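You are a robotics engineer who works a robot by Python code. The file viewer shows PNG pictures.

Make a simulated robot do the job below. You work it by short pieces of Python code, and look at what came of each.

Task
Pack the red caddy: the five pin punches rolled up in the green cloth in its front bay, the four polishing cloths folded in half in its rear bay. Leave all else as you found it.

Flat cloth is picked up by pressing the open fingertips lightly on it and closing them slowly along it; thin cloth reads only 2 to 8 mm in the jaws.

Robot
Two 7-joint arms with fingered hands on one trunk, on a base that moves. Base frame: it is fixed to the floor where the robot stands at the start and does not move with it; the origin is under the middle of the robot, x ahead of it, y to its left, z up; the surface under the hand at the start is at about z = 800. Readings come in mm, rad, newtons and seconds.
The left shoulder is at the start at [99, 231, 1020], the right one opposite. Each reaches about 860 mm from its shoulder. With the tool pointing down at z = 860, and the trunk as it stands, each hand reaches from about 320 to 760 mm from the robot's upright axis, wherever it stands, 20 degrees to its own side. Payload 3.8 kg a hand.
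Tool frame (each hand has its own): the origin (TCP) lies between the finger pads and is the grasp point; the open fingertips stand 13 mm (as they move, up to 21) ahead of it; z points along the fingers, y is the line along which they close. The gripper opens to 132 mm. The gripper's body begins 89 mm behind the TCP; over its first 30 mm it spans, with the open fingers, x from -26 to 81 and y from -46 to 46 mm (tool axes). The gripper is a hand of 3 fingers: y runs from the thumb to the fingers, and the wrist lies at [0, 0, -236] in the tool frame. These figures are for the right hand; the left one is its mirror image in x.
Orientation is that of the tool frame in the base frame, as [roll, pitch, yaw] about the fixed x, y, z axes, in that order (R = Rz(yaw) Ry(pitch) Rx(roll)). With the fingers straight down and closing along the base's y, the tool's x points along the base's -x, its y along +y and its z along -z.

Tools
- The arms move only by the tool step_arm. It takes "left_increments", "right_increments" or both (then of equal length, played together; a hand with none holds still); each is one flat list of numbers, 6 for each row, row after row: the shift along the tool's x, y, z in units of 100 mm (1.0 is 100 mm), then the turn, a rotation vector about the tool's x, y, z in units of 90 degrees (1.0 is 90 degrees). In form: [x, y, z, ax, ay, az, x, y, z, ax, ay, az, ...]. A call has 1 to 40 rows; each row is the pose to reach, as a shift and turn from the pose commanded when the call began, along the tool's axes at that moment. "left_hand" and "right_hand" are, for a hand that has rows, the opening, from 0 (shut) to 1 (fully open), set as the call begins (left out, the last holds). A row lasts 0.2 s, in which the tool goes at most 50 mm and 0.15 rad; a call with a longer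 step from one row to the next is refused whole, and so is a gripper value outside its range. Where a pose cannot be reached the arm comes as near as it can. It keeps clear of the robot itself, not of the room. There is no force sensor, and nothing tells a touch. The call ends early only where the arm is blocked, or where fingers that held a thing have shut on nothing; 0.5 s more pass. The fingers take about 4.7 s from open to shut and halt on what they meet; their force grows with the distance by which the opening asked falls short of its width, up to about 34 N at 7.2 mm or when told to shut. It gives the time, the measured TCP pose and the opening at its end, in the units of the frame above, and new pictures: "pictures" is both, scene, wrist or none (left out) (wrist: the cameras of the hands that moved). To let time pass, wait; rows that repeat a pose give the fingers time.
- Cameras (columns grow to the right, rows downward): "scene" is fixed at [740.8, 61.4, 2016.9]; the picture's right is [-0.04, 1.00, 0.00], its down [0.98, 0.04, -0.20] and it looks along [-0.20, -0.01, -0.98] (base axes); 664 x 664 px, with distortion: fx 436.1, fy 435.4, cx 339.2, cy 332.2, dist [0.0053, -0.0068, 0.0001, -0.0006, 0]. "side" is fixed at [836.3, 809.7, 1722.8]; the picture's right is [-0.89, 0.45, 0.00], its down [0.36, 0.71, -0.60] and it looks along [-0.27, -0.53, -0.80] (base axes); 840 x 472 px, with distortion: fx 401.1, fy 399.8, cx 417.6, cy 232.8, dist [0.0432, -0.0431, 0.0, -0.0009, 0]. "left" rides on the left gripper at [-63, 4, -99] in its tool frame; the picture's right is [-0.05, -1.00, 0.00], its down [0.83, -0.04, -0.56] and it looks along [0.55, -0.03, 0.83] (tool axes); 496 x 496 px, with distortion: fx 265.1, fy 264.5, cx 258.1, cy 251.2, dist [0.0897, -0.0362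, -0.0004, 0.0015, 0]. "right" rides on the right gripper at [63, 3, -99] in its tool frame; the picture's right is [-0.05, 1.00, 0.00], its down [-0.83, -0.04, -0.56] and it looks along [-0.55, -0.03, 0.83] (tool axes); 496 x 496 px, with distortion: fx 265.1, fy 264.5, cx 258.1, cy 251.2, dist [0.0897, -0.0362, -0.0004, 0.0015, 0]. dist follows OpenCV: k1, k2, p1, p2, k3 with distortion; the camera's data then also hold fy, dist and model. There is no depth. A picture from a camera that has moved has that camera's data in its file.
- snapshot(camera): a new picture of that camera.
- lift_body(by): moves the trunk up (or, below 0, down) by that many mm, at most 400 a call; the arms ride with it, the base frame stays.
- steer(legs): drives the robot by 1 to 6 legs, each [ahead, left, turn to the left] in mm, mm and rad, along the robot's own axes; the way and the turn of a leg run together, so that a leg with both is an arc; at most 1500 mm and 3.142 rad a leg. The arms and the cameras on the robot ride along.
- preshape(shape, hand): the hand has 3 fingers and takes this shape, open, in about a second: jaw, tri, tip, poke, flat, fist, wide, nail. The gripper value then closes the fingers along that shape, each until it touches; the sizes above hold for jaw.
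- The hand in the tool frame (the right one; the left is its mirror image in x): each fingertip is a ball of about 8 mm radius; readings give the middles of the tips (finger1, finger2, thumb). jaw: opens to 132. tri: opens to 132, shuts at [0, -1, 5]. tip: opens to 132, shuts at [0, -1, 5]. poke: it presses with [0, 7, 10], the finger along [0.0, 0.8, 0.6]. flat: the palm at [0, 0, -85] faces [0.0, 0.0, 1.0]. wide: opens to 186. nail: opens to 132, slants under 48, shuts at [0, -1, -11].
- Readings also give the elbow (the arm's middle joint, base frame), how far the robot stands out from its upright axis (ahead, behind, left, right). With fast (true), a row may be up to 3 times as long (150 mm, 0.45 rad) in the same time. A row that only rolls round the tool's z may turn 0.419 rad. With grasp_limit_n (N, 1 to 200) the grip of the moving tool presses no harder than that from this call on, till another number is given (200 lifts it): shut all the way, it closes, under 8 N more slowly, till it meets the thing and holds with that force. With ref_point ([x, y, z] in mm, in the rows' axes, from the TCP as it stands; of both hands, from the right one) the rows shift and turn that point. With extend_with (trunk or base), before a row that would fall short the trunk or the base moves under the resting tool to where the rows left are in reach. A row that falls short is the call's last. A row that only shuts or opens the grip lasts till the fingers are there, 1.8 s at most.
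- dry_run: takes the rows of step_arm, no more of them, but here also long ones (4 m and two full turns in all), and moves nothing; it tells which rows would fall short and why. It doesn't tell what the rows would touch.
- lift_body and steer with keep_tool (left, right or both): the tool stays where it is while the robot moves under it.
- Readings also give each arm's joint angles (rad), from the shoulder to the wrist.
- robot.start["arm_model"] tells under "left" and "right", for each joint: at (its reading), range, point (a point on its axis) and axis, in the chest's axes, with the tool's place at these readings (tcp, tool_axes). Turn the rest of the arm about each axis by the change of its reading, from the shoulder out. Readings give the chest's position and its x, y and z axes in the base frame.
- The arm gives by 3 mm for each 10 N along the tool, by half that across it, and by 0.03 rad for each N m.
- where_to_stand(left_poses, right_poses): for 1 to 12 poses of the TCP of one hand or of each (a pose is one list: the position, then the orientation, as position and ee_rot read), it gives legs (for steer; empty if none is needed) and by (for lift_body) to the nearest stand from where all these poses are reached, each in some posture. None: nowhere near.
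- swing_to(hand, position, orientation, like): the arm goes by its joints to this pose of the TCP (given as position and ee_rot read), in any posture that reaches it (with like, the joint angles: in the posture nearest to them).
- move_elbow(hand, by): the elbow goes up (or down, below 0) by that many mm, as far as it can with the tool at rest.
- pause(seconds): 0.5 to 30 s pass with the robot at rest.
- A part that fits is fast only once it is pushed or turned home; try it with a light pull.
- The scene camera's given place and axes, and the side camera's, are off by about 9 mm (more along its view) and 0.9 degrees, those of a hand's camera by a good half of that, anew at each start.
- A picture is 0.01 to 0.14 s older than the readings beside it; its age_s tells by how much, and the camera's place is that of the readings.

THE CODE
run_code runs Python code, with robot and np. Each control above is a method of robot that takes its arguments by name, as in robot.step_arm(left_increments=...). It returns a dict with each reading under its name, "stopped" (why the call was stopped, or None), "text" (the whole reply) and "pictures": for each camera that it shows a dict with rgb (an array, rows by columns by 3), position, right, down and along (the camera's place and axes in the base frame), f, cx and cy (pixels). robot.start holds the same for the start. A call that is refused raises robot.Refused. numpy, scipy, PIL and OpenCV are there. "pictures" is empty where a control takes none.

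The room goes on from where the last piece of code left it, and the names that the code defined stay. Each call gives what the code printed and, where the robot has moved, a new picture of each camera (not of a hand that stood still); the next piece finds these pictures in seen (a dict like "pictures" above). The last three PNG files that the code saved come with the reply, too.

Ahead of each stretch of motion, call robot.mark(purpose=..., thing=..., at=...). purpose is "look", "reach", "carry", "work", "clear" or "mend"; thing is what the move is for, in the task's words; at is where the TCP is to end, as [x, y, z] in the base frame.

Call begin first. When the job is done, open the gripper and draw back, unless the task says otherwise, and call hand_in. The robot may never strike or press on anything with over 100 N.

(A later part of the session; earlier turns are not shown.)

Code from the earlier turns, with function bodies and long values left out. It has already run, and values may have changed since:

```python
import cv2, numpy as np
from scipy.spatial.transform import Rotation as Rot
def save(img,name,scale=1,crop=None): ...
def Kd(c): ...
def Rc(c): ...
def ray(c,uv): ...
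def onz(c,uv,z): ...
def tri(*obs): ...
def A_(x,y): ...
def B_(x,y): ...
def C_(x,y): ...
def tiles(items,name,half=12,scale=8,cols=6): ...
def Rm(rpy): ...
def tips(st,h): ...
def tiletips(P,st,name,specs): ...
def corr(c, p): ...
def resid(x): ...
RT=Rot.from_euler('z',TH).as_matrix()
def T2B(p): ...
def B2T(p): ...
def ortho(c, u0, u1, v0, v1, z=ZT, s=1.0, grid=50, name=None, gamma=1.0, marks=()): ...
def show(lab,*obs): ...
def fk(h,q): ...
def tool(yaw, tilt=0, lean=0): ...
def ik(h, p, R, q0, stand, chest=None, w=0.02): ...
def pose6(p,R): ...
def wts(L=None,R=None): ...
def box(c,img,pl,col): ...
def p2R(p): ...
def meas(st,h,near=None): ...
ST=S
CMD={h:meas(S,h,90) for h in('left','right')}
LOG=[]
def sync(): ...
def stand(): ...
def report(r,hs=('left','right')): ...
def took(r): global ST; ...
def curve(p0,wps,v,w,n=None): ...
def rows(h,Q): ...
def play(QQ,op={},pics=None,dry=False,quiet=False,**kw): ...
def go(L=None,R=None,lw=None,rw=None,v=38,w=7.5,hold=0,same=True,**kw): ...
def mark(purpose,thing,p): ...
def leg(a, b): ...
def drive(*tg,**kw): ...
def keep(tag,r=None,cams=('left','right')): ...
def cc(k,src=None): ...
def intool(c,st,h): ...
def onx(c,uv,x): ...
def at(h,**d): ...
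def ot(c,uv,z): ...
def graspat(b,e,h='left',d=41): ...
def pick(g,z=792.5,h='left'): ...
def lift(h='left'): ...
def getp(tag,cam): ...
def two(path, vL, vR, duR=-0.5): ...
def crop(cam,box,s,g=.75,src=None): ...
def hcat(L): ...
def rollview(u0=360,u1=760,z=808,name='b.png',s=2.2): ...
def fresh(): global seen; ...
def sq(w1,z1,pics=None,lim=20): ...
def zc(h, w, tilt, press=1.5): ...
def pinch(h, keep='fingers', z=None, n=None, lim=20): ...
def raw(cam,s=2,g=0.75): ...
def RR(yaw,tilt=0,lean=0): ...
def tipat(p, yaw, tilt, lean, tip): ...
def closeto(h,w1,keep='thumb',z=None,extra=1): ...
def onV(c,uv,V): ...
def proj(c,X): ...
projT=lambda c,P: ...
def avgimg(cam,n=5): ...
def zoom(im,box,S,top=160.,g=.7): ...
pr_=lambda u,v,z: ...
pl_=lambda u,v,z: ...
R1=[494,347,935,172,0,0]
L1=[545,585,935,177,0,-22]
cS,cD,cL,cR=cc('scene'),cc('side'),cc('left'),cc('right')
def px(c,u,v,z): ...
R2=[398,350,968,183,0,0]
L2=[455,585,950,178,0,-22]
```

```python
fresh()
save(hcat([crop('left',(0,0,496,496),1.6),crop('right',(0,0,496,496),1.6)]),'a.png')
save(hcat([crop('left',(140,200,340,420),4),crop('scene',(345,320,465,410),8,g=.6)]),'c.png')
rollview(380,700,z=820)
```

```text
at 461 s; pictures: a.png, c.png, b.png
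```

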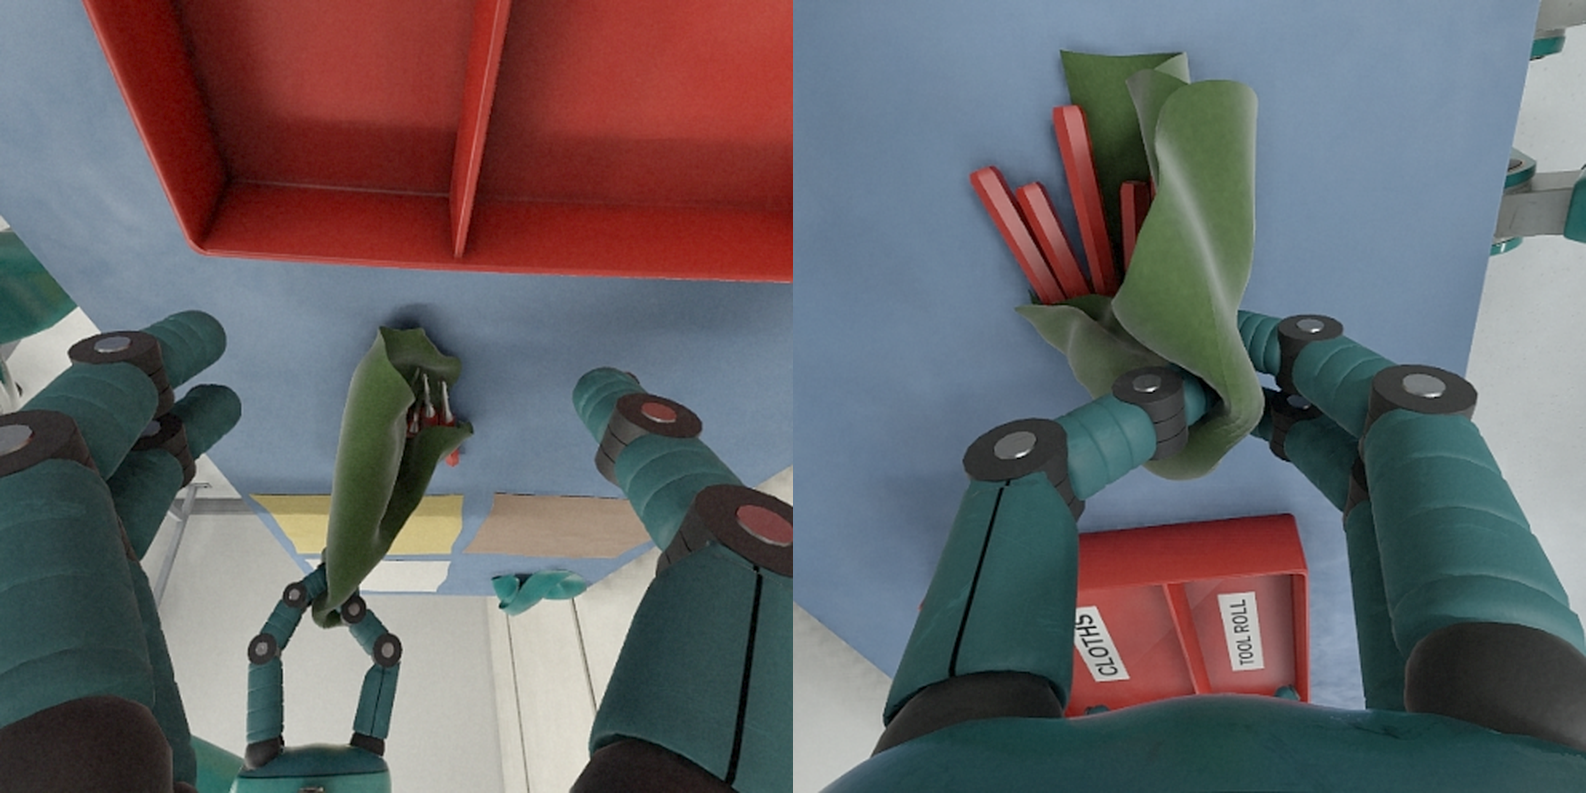

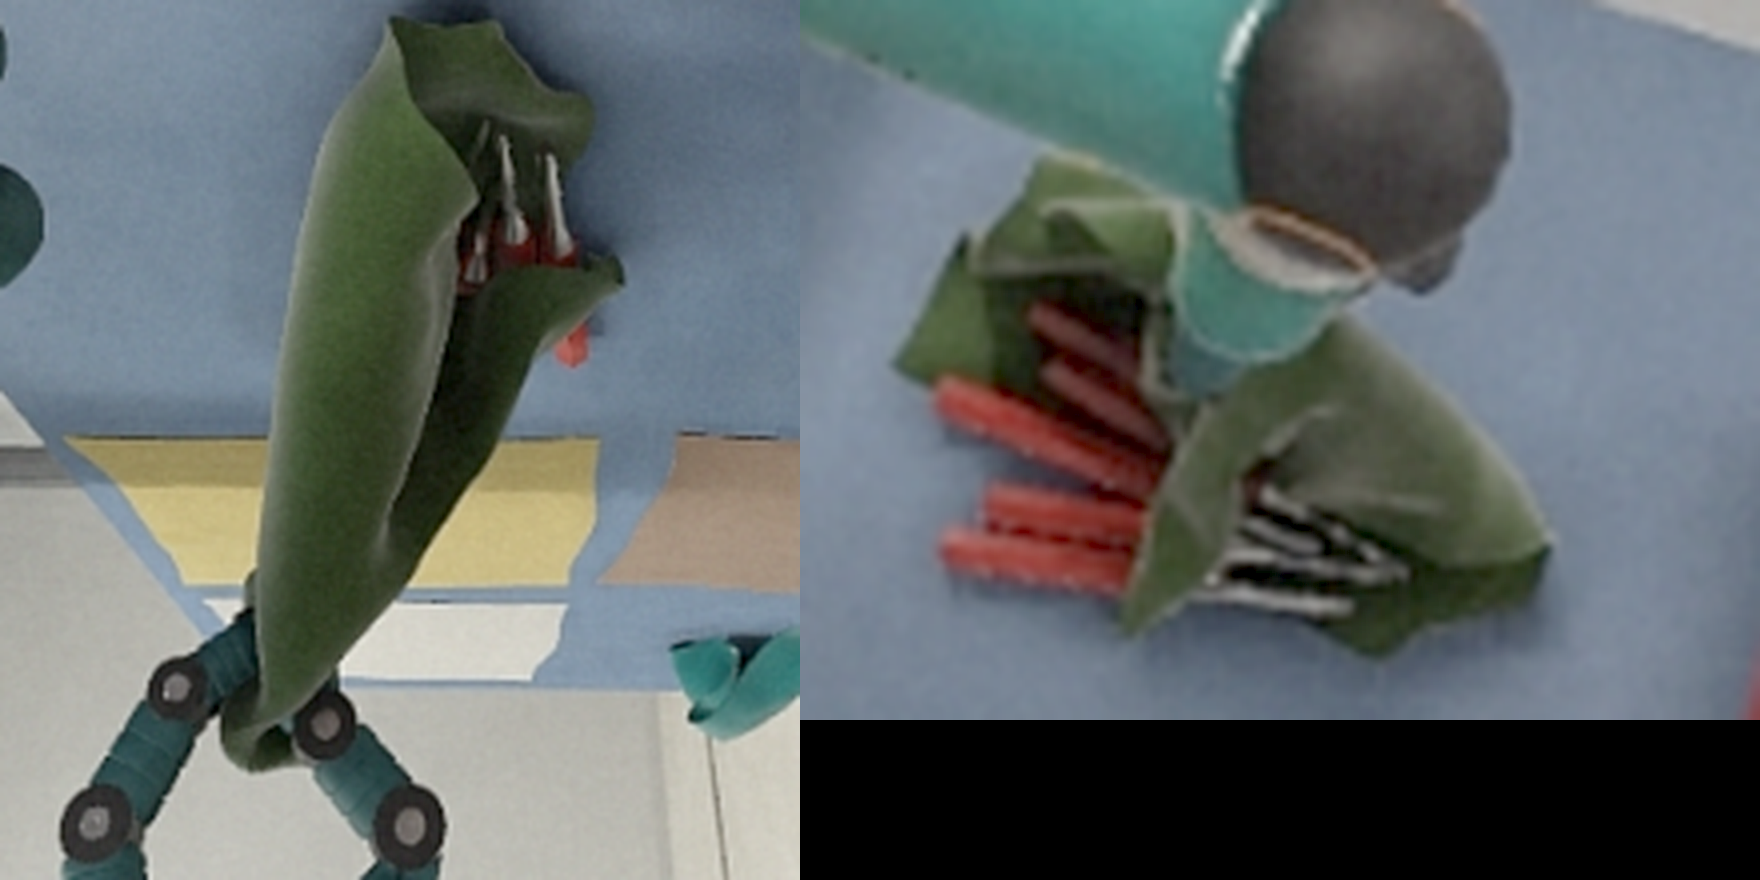

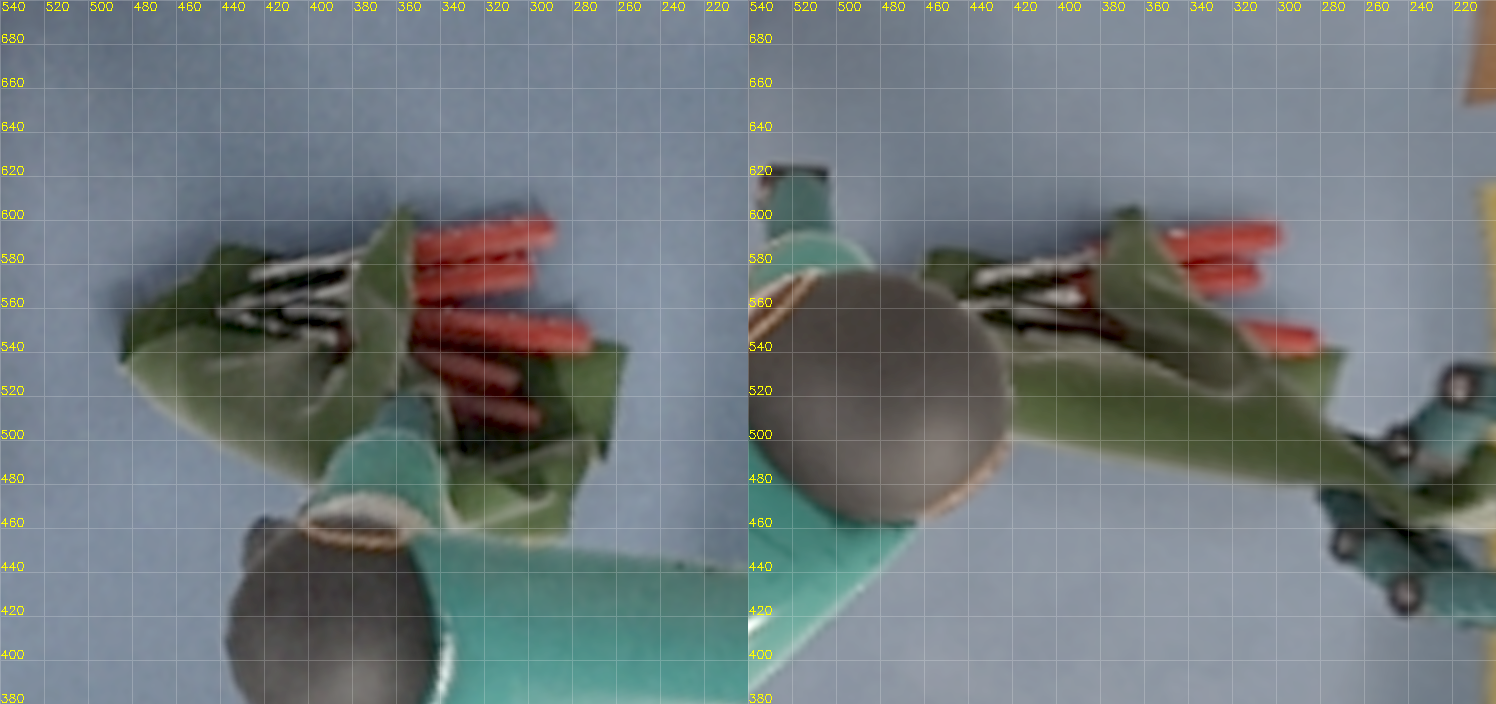

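```python
print(len(LOG))
for i,r in enumerate(LOG):
    for h in ('left','right'):
        if r.get(h+'_shape')=='nail' and (i==0 or np.abs(np.array(r[h+'_position'])-np.array(LOG[i-1][h+'_position'])).max()>.8 or abs(r[h+'_width']-LOG[i-1][h+'_width'])>2):
            print(i,r['time'],h,meas(r,h,90).round(1),r[h+'_width'],r[h+'_fingertips'])
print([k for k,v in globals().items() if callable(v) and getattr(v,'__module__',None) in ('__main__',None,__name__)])
a=ortho(cc('right'),440,660,230,520,z=805,s=2.8,grid=20,gamma=.8)
b=ortho(cc('scene'),440,660,230,520,z=805,s=2.8,grid=20,gamma=.6)
save(hcat([a,b]),'a.png')
```

```text
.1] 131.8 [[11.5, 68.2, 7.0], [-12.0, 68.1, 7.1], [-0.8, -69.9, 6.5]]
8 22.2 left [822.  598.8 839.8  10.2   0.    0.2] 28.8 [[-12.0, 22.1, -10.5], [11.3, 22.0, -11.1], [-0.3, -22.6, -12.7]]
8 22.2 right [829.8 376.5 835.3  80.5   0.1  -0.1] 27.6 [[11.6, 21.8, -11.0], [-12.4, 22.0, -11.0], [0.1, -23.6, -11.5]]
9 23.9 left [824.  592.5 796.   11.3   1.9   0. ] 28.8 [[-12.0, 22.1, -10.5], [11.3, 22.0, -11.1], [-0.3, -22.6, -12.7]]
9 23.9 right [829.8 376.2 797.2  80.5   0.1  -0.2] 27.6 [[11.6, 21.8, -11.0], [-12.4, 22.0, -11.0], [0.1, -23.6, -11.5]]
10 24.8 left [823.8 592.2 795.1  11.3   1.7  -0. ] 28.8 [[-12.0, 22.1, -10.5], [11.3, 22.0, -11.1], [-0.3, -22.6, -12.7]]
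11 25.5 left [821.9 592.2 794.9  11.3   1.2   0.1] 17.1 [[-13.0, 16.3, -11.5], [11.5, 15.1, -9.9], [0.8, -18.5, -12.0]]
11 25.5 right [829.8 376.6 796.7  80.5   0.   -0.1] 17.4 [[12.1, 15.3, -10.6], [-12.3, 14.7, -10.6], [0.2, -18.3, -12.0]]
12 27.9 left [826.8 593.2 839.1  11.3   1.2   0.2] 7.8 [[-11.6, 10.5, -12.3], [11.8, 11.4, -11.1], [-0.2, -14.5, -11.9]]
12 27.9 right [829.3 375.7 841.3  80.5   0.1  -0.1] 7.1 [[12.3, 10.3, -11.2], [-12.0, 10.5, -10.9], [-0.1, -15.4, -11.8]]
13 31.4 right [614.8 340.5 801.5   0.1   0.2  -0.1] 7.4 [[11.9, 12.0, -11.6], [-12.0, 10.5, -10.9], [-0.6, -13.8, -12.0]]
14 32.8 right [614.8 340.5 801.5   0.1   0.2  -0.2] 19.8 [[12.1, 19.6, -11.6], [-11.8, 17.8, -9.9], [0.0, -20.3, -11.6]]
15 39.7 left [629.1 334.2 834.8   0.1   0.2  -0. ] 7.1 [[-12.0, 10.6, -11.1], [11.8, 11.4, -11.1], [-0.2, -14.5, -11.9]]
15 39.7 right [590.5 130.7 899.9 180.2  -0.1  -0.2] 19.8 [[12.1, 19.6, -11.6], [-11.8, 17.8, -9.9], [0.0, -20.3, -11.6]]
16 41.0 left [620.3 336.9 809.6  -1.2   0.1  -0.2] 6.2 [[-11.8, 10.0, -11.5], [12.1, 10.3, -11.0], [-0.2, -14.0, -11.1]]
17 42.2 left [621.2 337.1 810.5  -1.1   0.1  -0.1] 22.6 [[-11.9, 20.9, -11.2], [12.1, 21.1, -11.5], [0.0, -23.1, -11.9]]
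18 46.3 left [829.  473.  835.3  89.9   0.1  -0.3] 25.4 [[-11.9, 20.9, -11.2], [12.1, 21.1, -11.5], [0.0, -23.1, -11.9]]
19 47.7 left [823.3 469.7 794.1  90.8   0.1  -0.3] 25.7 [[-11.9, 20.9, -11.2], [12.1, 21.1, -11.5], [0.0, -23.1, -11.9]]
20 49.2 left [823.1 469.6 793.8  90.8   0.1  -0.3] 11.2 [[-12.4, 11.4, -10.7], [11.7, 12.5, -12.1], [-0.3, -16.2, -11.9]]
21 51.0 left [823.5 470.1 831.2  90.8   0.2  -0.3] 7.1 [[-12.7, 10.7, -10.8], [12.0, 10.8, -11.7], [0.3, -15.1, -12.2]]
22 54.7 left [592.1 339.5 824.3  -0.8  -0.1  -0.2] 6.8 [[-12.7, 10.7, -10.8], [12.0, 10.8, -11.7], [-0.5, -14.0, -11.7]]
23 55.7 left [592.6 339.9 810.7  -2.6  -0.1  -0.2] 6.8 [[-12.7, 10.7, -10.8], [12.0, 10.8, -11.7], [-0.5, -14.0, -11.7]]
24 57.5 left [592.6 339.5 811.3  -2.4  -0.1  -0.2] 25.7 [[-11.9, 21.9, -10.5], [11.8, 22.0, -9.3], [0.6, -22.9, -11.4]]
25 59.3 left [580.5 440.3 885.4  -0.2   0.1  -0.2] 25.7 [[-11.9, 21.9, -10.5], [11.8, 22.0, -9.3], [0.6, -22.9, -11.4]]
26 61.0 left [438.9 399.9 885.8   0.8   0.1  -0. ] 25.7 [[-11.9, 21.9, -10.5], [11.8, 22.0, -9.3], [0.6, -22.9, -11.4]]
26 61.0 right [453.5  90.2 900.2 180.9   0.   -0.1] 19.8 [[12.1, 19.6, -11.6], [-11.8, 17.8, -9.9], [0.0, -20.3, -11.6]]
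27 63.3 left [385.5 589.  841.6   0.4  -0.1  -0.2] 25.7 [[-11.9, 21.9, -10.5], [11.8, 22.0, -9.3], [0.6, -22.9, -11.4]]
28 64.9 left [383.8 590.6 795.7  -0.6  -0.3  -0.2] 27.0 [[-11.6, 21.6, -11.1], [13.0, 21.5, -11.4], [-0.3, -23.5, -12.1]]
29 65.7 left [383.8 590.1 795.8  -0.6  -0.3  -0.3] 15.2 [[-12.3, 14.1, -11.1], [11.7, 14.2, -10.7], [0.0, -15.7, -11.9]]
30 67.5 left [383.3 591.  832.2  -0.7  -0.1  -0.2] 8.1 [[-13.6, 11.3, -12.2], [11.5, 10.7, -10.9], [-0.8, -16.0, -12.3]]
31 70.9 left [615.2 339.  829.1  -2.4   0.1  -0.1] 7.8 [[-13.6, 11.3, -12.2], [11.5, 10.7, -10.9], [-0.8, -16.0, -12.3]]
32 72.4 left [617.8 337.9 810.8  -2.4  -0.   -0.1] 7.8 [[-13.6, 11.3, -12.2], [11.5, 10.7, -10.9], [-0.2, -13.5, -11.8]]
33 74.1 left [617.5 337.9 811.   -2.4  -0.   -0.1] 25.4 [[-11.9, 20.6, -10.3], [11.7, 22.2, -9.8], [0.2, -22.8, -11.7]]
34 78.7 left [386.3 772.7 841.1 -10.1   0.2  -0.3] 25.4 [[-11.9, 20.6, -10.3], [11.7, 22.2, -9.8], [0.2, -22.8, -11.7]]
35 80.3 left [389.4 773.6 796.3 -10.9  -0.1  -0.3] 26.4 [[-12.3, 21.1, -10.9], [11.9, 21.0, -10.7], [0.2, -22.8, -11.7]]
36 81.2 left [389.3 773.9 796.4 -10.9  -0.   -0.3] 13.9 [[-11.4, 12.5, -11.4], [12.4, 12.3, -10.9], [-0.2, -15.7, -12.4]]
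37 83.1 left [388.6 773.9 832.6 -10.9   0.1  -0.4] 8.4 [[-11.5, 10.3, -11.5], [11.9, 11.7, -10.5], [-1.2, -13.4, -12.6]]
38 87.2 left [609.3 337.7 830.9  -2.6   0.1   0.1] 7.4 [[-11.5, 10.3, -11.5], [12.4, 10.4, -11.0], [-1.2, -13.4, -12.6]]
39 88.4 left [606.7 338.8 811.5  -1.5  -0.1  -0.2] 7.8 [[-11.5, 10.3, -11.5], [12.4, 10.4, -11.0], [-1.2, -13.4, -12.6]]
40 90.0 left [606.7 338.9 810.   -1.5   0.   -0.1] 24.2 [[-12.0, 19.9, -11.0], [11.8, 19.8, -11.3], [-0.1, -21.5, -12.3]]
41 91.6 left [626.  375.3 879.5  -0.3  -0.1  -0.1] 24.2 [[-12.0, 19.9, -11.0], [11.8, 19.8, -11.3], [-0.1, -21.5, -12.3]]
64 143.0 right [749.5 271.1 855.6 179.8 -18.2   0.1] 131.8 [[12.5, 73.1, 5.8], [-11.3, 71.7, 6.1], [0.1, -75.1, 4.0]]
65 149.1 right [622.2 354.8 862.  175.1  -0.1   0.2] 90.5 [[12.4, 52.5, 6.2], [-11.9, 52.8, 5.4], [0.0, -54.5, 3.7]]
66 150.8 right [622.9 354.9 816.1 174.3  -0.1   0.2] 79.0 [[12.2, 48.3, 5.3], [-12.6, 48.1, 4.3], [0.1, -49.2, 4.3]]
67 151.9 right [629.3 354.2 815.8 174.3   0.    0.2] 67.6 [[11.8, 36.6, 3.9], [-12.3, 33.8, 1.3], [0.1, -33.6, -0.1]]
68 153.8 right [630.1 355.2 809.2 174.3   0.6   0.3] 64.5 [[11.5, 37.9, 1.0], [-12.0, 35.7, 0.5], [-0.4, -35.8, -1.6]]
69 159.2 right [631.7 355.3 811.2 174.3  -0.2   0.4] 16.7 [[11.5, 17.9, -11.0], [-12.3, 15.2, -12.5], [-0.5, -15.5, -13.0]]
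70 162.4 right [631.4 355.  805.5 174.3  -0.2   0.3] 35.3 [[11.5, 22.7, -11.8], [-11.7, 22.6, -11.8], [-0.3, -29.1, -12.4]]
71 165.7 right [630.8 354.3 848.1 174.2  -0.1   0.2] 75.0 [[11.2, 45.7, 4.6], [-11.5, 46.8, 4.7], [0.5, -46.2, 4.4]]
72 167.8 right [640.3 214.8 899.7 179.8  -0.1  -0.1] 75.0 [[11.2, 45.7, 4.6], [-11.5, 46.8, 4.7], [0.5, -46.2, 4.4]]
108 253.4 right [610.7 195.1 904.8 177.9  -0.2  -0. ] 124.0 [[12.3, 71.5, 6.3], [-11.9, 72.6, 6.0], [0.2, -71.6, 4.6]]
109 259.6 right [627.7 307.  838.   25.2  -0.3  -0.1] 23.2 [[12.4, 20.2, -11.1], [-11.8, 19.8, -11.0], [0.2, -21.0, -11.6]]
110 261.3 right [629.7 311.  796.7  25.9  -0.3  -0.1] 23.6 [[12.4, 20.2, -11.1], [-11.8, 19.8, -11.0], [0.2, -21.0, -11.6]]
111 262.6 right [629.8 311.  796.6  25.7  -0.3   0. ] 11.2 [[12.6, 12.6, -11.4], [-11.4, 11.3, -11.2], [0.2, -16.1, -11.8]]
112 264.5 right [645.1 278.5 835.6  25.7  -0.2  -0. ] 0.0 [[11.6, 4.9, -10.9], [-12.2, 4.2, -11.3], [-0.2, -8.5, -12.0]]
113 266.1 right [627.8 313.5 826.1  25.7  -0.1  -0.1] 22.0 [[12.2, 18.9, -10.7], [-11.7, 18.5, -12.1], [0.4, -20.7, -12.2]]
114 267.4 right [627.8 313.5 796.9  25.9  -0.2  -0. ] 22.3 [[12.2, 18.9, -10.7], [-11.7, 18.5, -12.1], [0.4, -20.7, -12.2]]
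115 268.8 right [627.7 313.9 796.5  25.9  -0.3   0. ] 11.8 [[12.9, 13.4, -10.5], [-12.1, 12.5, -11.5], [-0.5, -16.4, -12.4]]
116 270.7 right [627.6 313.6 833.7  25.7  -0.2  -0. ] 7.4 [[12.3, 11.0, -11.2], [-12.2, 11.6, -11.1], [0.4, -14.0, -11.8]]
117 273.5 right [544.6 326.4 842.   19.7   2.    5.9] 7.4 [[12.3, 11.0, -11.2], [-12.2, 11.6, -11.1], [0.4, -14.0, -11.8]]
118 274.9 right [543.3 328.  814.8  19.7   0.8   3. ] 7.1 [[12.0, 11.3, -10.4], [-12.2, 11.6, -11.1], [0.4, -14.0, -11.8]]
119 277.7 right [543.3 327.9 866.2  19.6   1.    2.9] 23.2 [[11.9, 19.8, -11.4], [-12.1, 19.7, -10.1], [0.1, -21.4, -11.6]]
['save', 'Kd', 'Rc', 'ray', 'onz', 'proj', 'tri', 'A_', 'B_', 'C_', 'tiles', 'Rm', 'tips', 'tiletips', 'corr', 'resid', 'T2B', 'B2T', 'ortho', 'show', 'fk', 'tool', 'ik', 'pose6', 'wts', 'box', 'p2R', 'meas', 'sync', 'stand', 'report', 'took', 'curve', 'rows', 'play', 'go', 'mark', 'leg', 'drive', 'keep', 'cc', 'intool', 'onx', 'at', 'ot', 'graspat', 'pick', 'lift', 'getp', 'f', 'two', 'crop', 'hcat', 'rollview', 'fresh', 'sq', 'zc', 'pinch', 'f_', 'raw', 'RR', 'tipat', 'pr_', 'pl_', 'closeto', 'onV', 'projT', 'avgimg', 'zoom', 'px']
at 461 s; pictures: a.png
```

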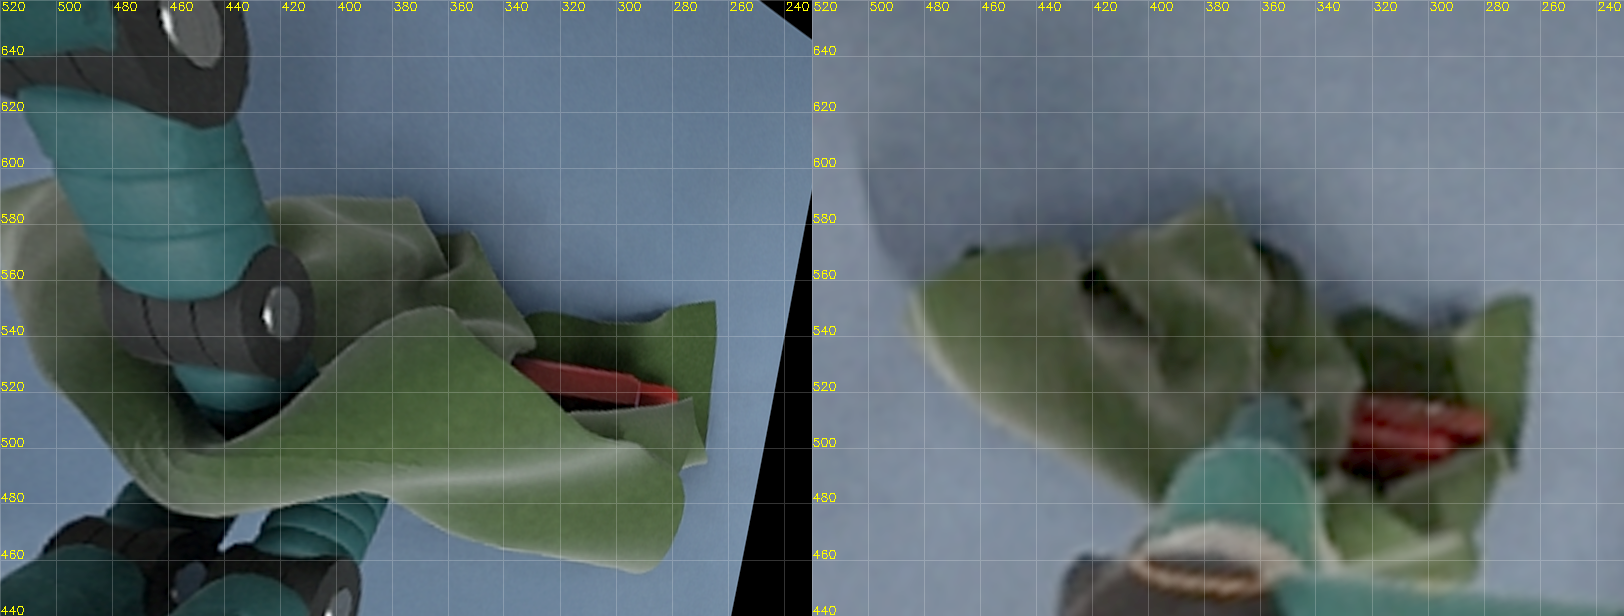

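```python
print(CMD)
fresh()
a=ortho(cc('right'),440,660,230,520,z=805,s=2.8,grid=20,gamma=.8)
b=ortho(cc('scene'),440,660,230,520,z=805,s=2.8,grid=20,gamma=.6)
save(hcat([a,b]),'a.png')
save(hcat([crop('left',(170,180,330,400),4,g=.6),crop('right',(90,10,330,310),3,g=.7)]),'c.png')
```

```text
{'left': array([545., 585., 935., 177.,  -0., -22.]), 'right': array([494., 347., 935., 172.,   0.,   0.])}
at 461 s; pictures: a.png, c.png
```

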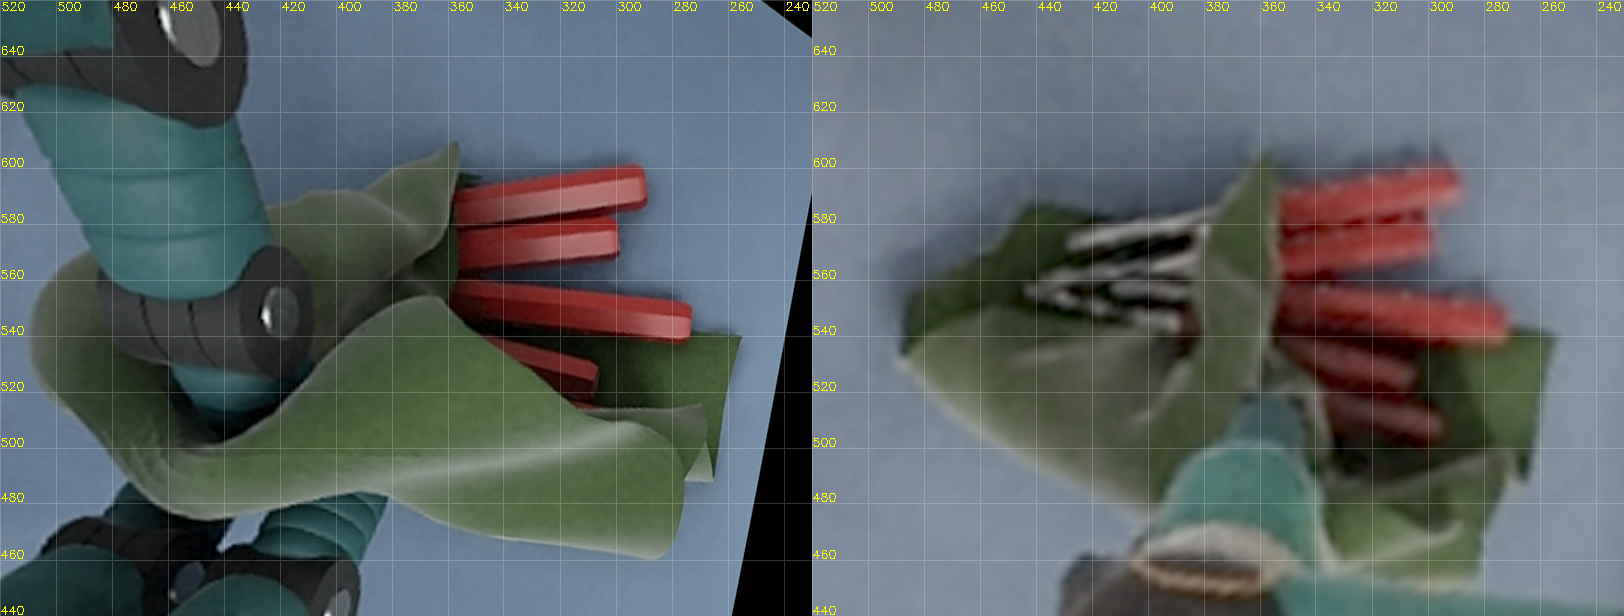

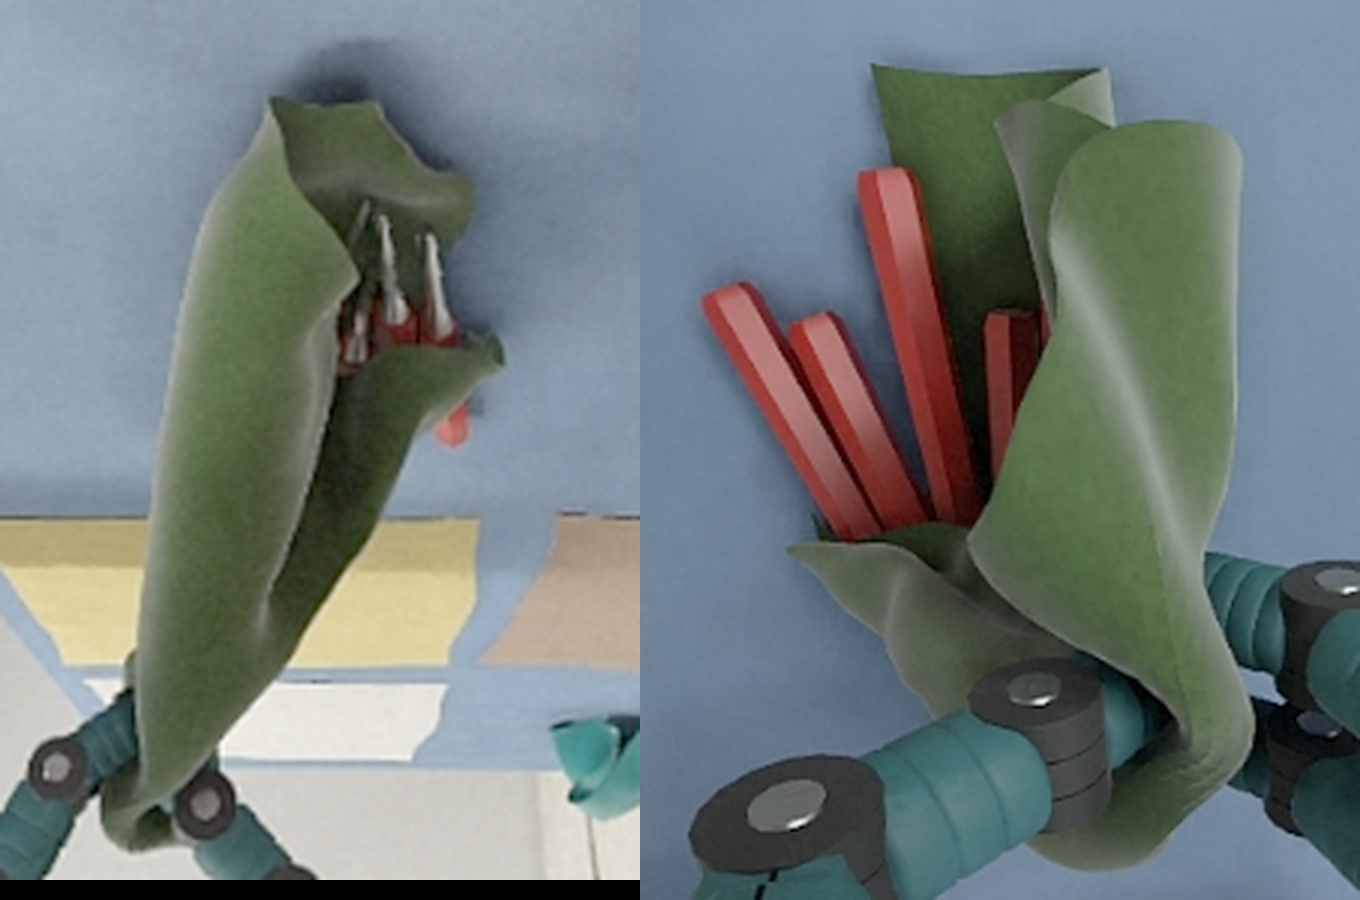

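```python
R1=[500,347,1090,178,-20,0]
go(R=[at('right',dz=50,du=4),R1],v=16,dry=True)
def wts_(L=None,R=None):
    a={}
    for h,P in (('left',L),('right',R)):
        if P is not None: a[h+'_poses']=[[float(x) for x in np.r_[T2B(np.array(p[:3],float)),Rot.from_matrix(RT@RR(*p[3:])).as_euler('xyz')]] for p in P]
    return robot.where_to_stand(**a)
# reach model from a stand at U=160
chest=(RT.T@(np.array(ST['chest position'])-np.r_[ST['robot x, y, heading'][:2],0]),RT.T@np.array(ST['chest axes']).T)
print(chest)
for h,p in [('right',(865,340,1050,180,-35,0)),('right',(865,340,1050,180,-45,0)),('right',(905,307,825,180,-25,0)),('left',(905,510,825,180,-25,0)),('right',(850,307,813,180,-10,0)),('right',(615,307,1110,180,-25,0)),('left',(615,510,1110,180,-25,0)),('right',(550,350,795,180,0,0))]:
    q,e=ik(h,p[:3],RR(*p[3:]),np.array(ST[h+'_joint angles']),(160,400),chest); print(h,p,q.round(2),round(e,1))
```

```text
12 rows: every row is in reach
right fingertips at the last pose, as now bent (base frame): [[566.0, 190.0, 1083.0], [574.0, 212.0, 1084.0], [578.0, 198.0, 1091.0]]
(array([ 56.59903351,   1.1087856 , 999.5       ]), array([[ 0.84172315,  0.00141434,  0.53983003],
       [-0.00118782,  0.99994973, -0.00080998],
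       [-0.5399    ,  0.        ,  0.8418    ]]))
right (865, 340, 1050, 180, -35, 0) [ 2.53  0.8  -1.39  1.18  1.44 -1.49 -2.21] 0.0
right (865, 340, 1050, 180, -45, 0) [ 2.45  0.87 -1.29  1.41  1.21 -1.46 -2.06] 0.0
right (905, 307, 825, 180, -25, 0) [ 2.2   0.75 -1.48  1.1   1.42 -1.24 -2.26] 0.0
left (905, 510, 825, 180, -25, 0) [ 2.28  0.8  -1.66  1.13 -1.6   1.14  0.88] 0.0
right (850, 307, 813, 180, -10, 0) [ 2.19  0.74 -1.45  1.07  1.61 -1.43 -2.33] 0.0
right (615, 307, 1110, 180, -25, 0) [ 2.68  1.08 -1.11  1.84  1.86 -1.91 -1.73] 0.0
left (615, 510, 1110, 180, -25, 0) [ 2.85  1.17 -1.35  1.86 -1.2   1.77  1.34] 0.0
right (550, 350, 795, 180, 0, 0) [ 2.15  0.94 -1.35  2.18  1.69 -1.5  -1.43] 0.0
at 461 s; pictures: scene, side
```

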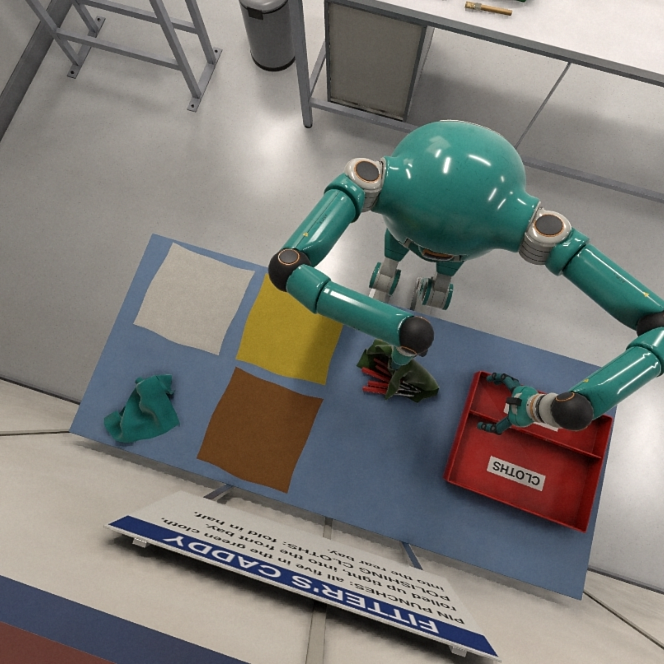

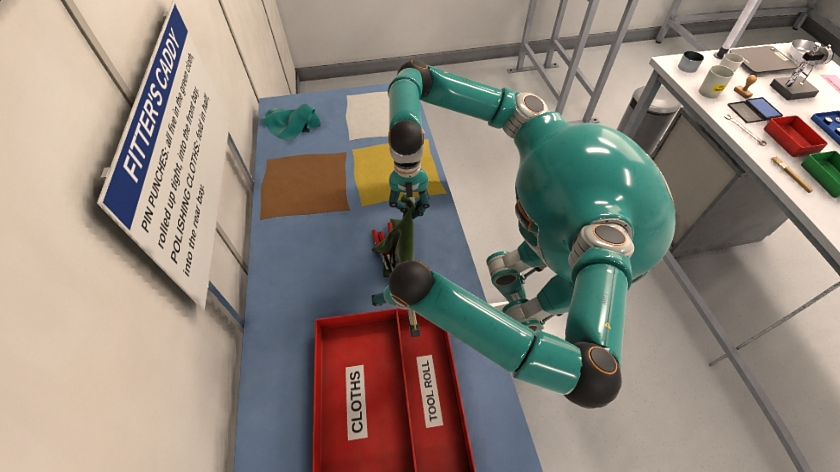

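```python
R1=[470,347,1085,178,-20,0]
mark('mend','green cloth',R1)
go(R=[at('right',dz=40,du=-16),[468,347,1025,176,-8,0],R1],v=13)
fresh()
save(hcat([crop('left',(0,0,496,496),1.6),crop('right',(0,0,496,496),1.6)]),'a.png')
rollview(380,700,z=805)
```

```text
t 464.5 stopped None
  right [ 470.3  347.2 1084.6  178.   -19.9   -0.1] off [ 0.3  0.2 -0.4 -0.   0.1 -0.1] w 5.3 tips [[11.7, 7.8, 4.0], [-12.5, 6.5, 4.2], [-0.1, -2.6, -1.2]]
at 466 s; pictures: scene, right, side, a.png, b.png
```

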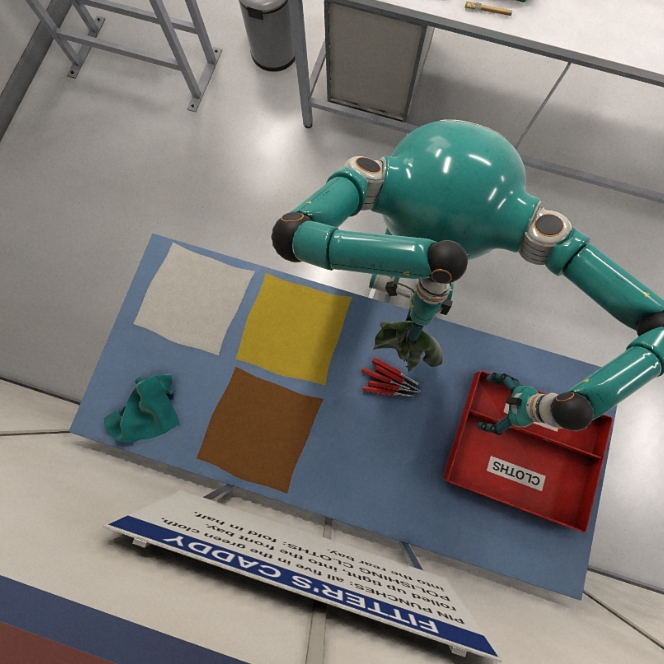

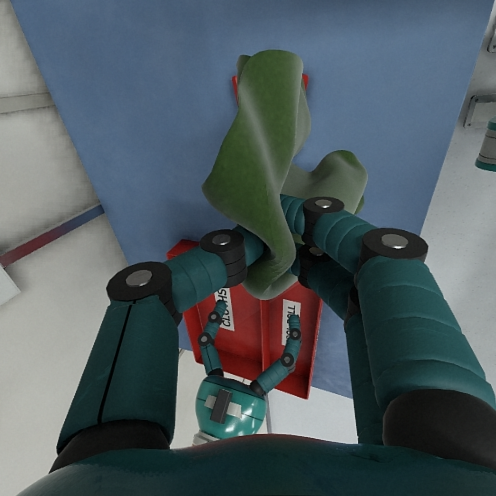

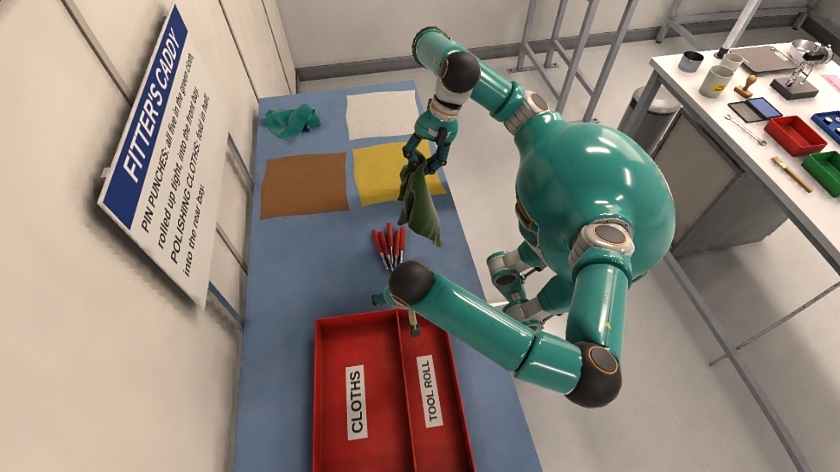

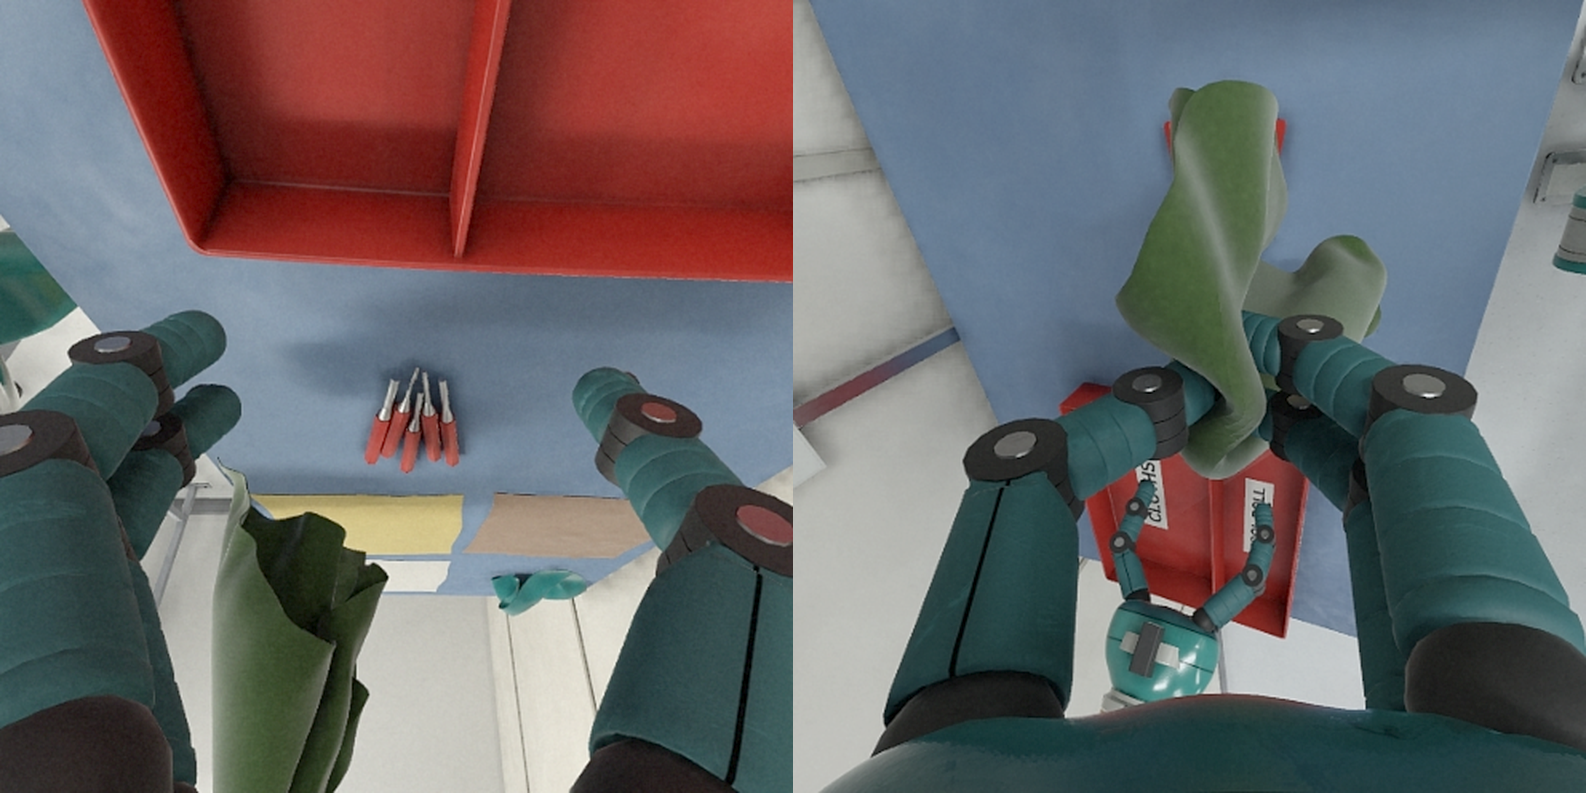

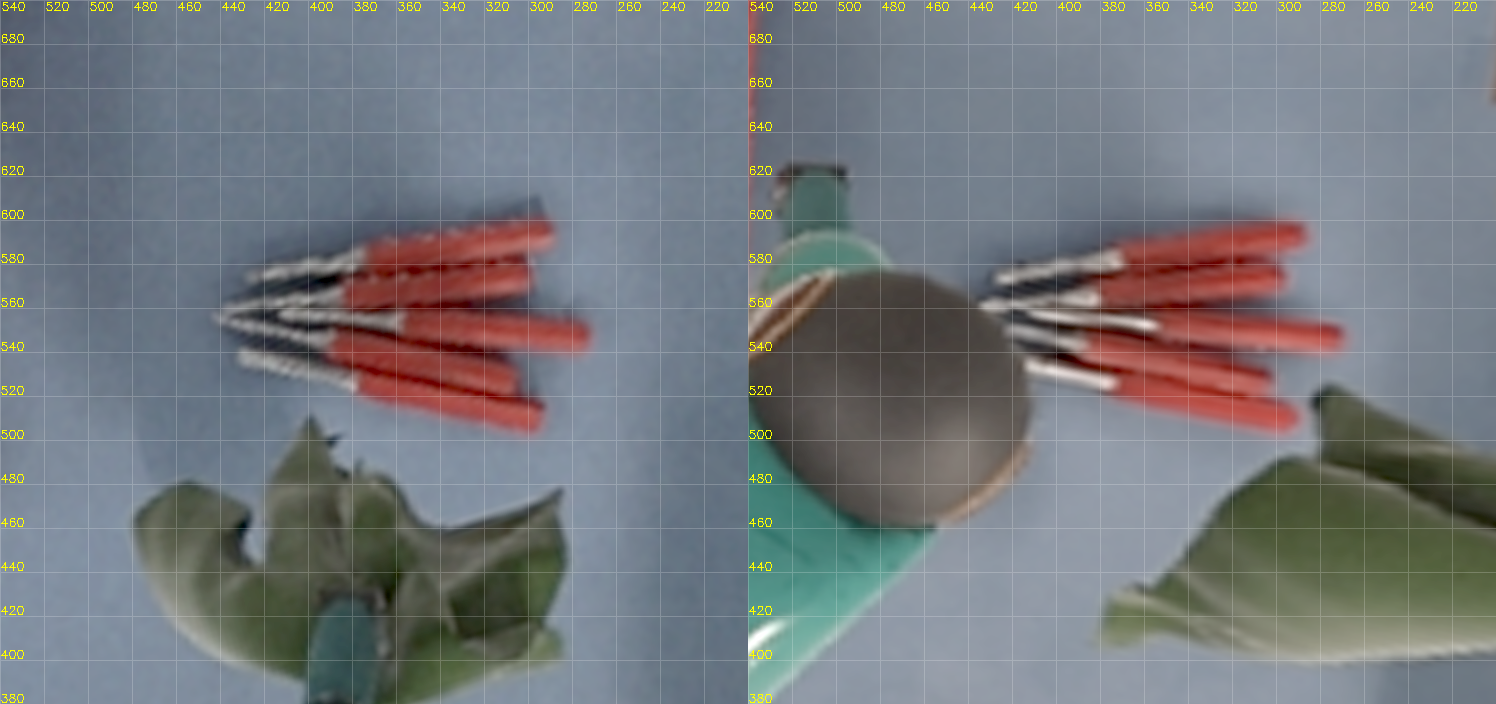

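```python
fresh()
cS,cD,cL,cR=cc('scene'),cc('side'),cc('left'),cc('right')
X,res=tri((cL,(136.5,286)),(cD,(440,246))); print(B2T(X).round(0),res)
save(hcat([crop('left',(110,270,270,496),4,g=.6),crop('side',(385,140,465,260),7.5,g=.6)]),'a.png')
save(crop('scene',(360,300,460,410),8,g=.6),'c.png')
```

```text
[428. 435. 881.] [4.9 4.9]
at 466 s; pictures: a.png, c.png
```

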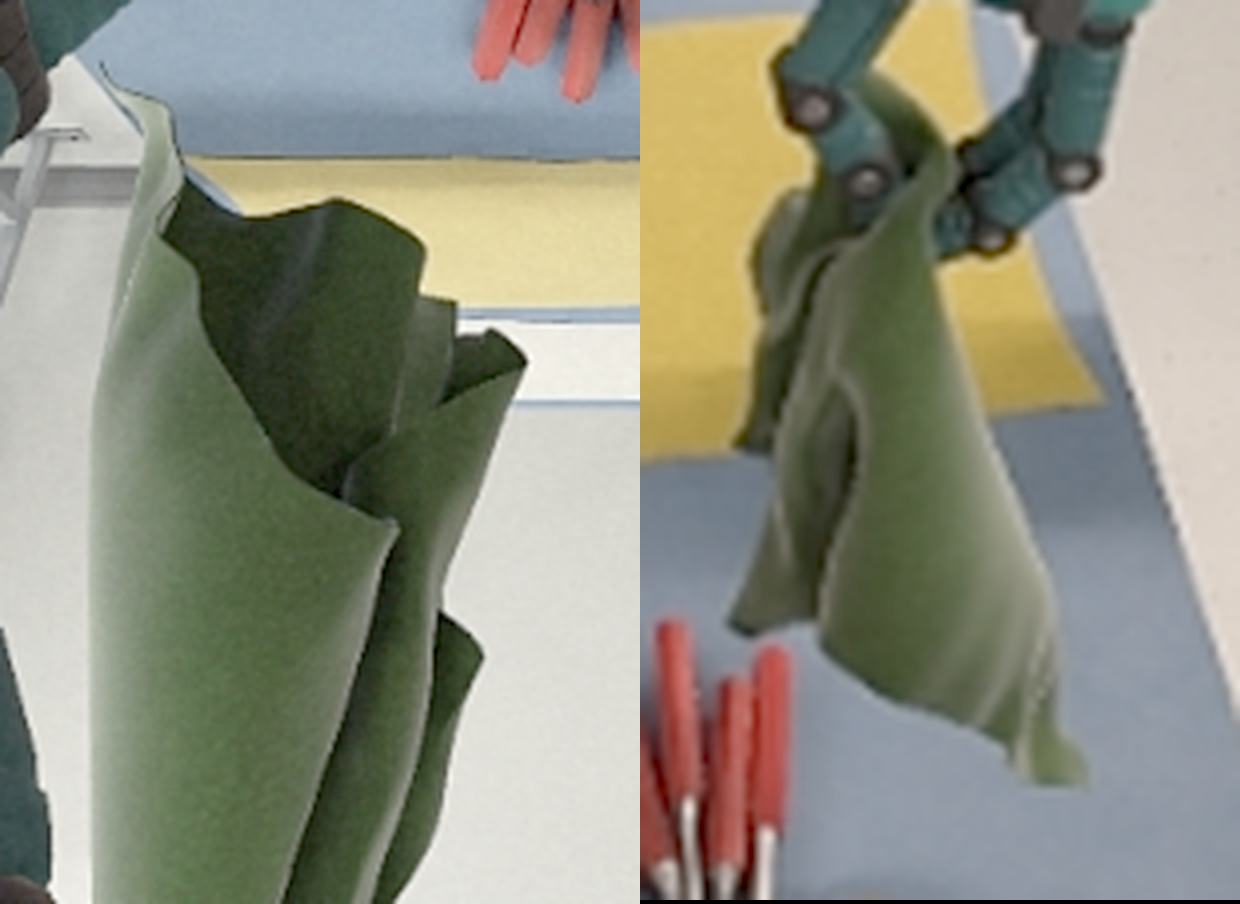

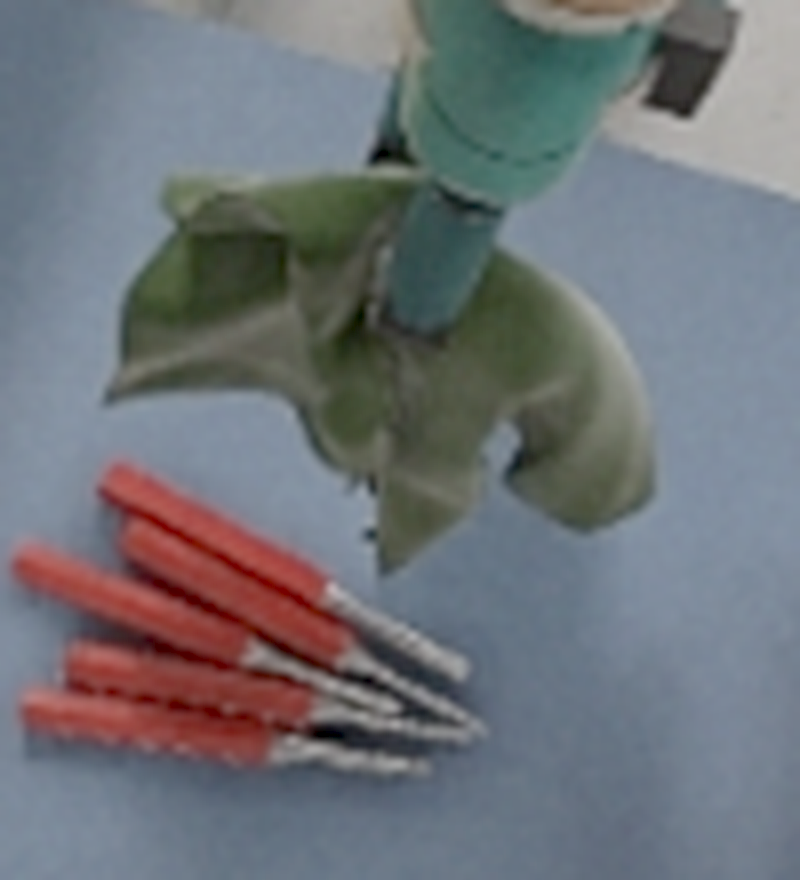

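```python
mark('mend','green cloth',(690,370,832))
drive((155,395,0))
print(CMD)
path=[[800,370,1078,180,-30,0],[880,370,1030,180,-32,0],[850,370,985,180,-28,0],[770,370,900,180,-15,0],[690,370,832,180,0,0]]
go(R=path,v=26,dry=True)
```

```text
stand [158.  395.    0.1]
t 468.0 stopped None
  left [675.6 611.6 934.4 177.2   0.  -22.2] off [0. 0. 0. 0. 0. 0.] w 99.5 tips [[-12.5, 58.2, 5.0], [11.9, 57.1, 4.7], [0.3, -59.1, 5.7]]
  right [ 601.8  374.  1084.7  178.1  -19.8   -0.1] off [0. 0. 0. 0. 0. 0.] w 5.3 tips [[11.7, 7.8, 4.0], [-12.5, 6.5, 4.2], [-0.1, -2.6, -1.2]]
{'left': array([675.56135895, 611.60607444, 934.4       , 177.17388953,   0.02794953, -22.20041688]), 'right': array([ 601.82064596,  374.00656424, 1084.7       ,  178.07718748,  -19.80878669,   -0.08352282])}
24 rows: every row is in reach
right fingertips at the last pose, as now bent (base frame): [[753.0, 161.0, 828.0], [760.0, 183.0, 828.0], [767.0, 169.0, 832.0]]
at 468 s; pictures: scene, right, left, side
```

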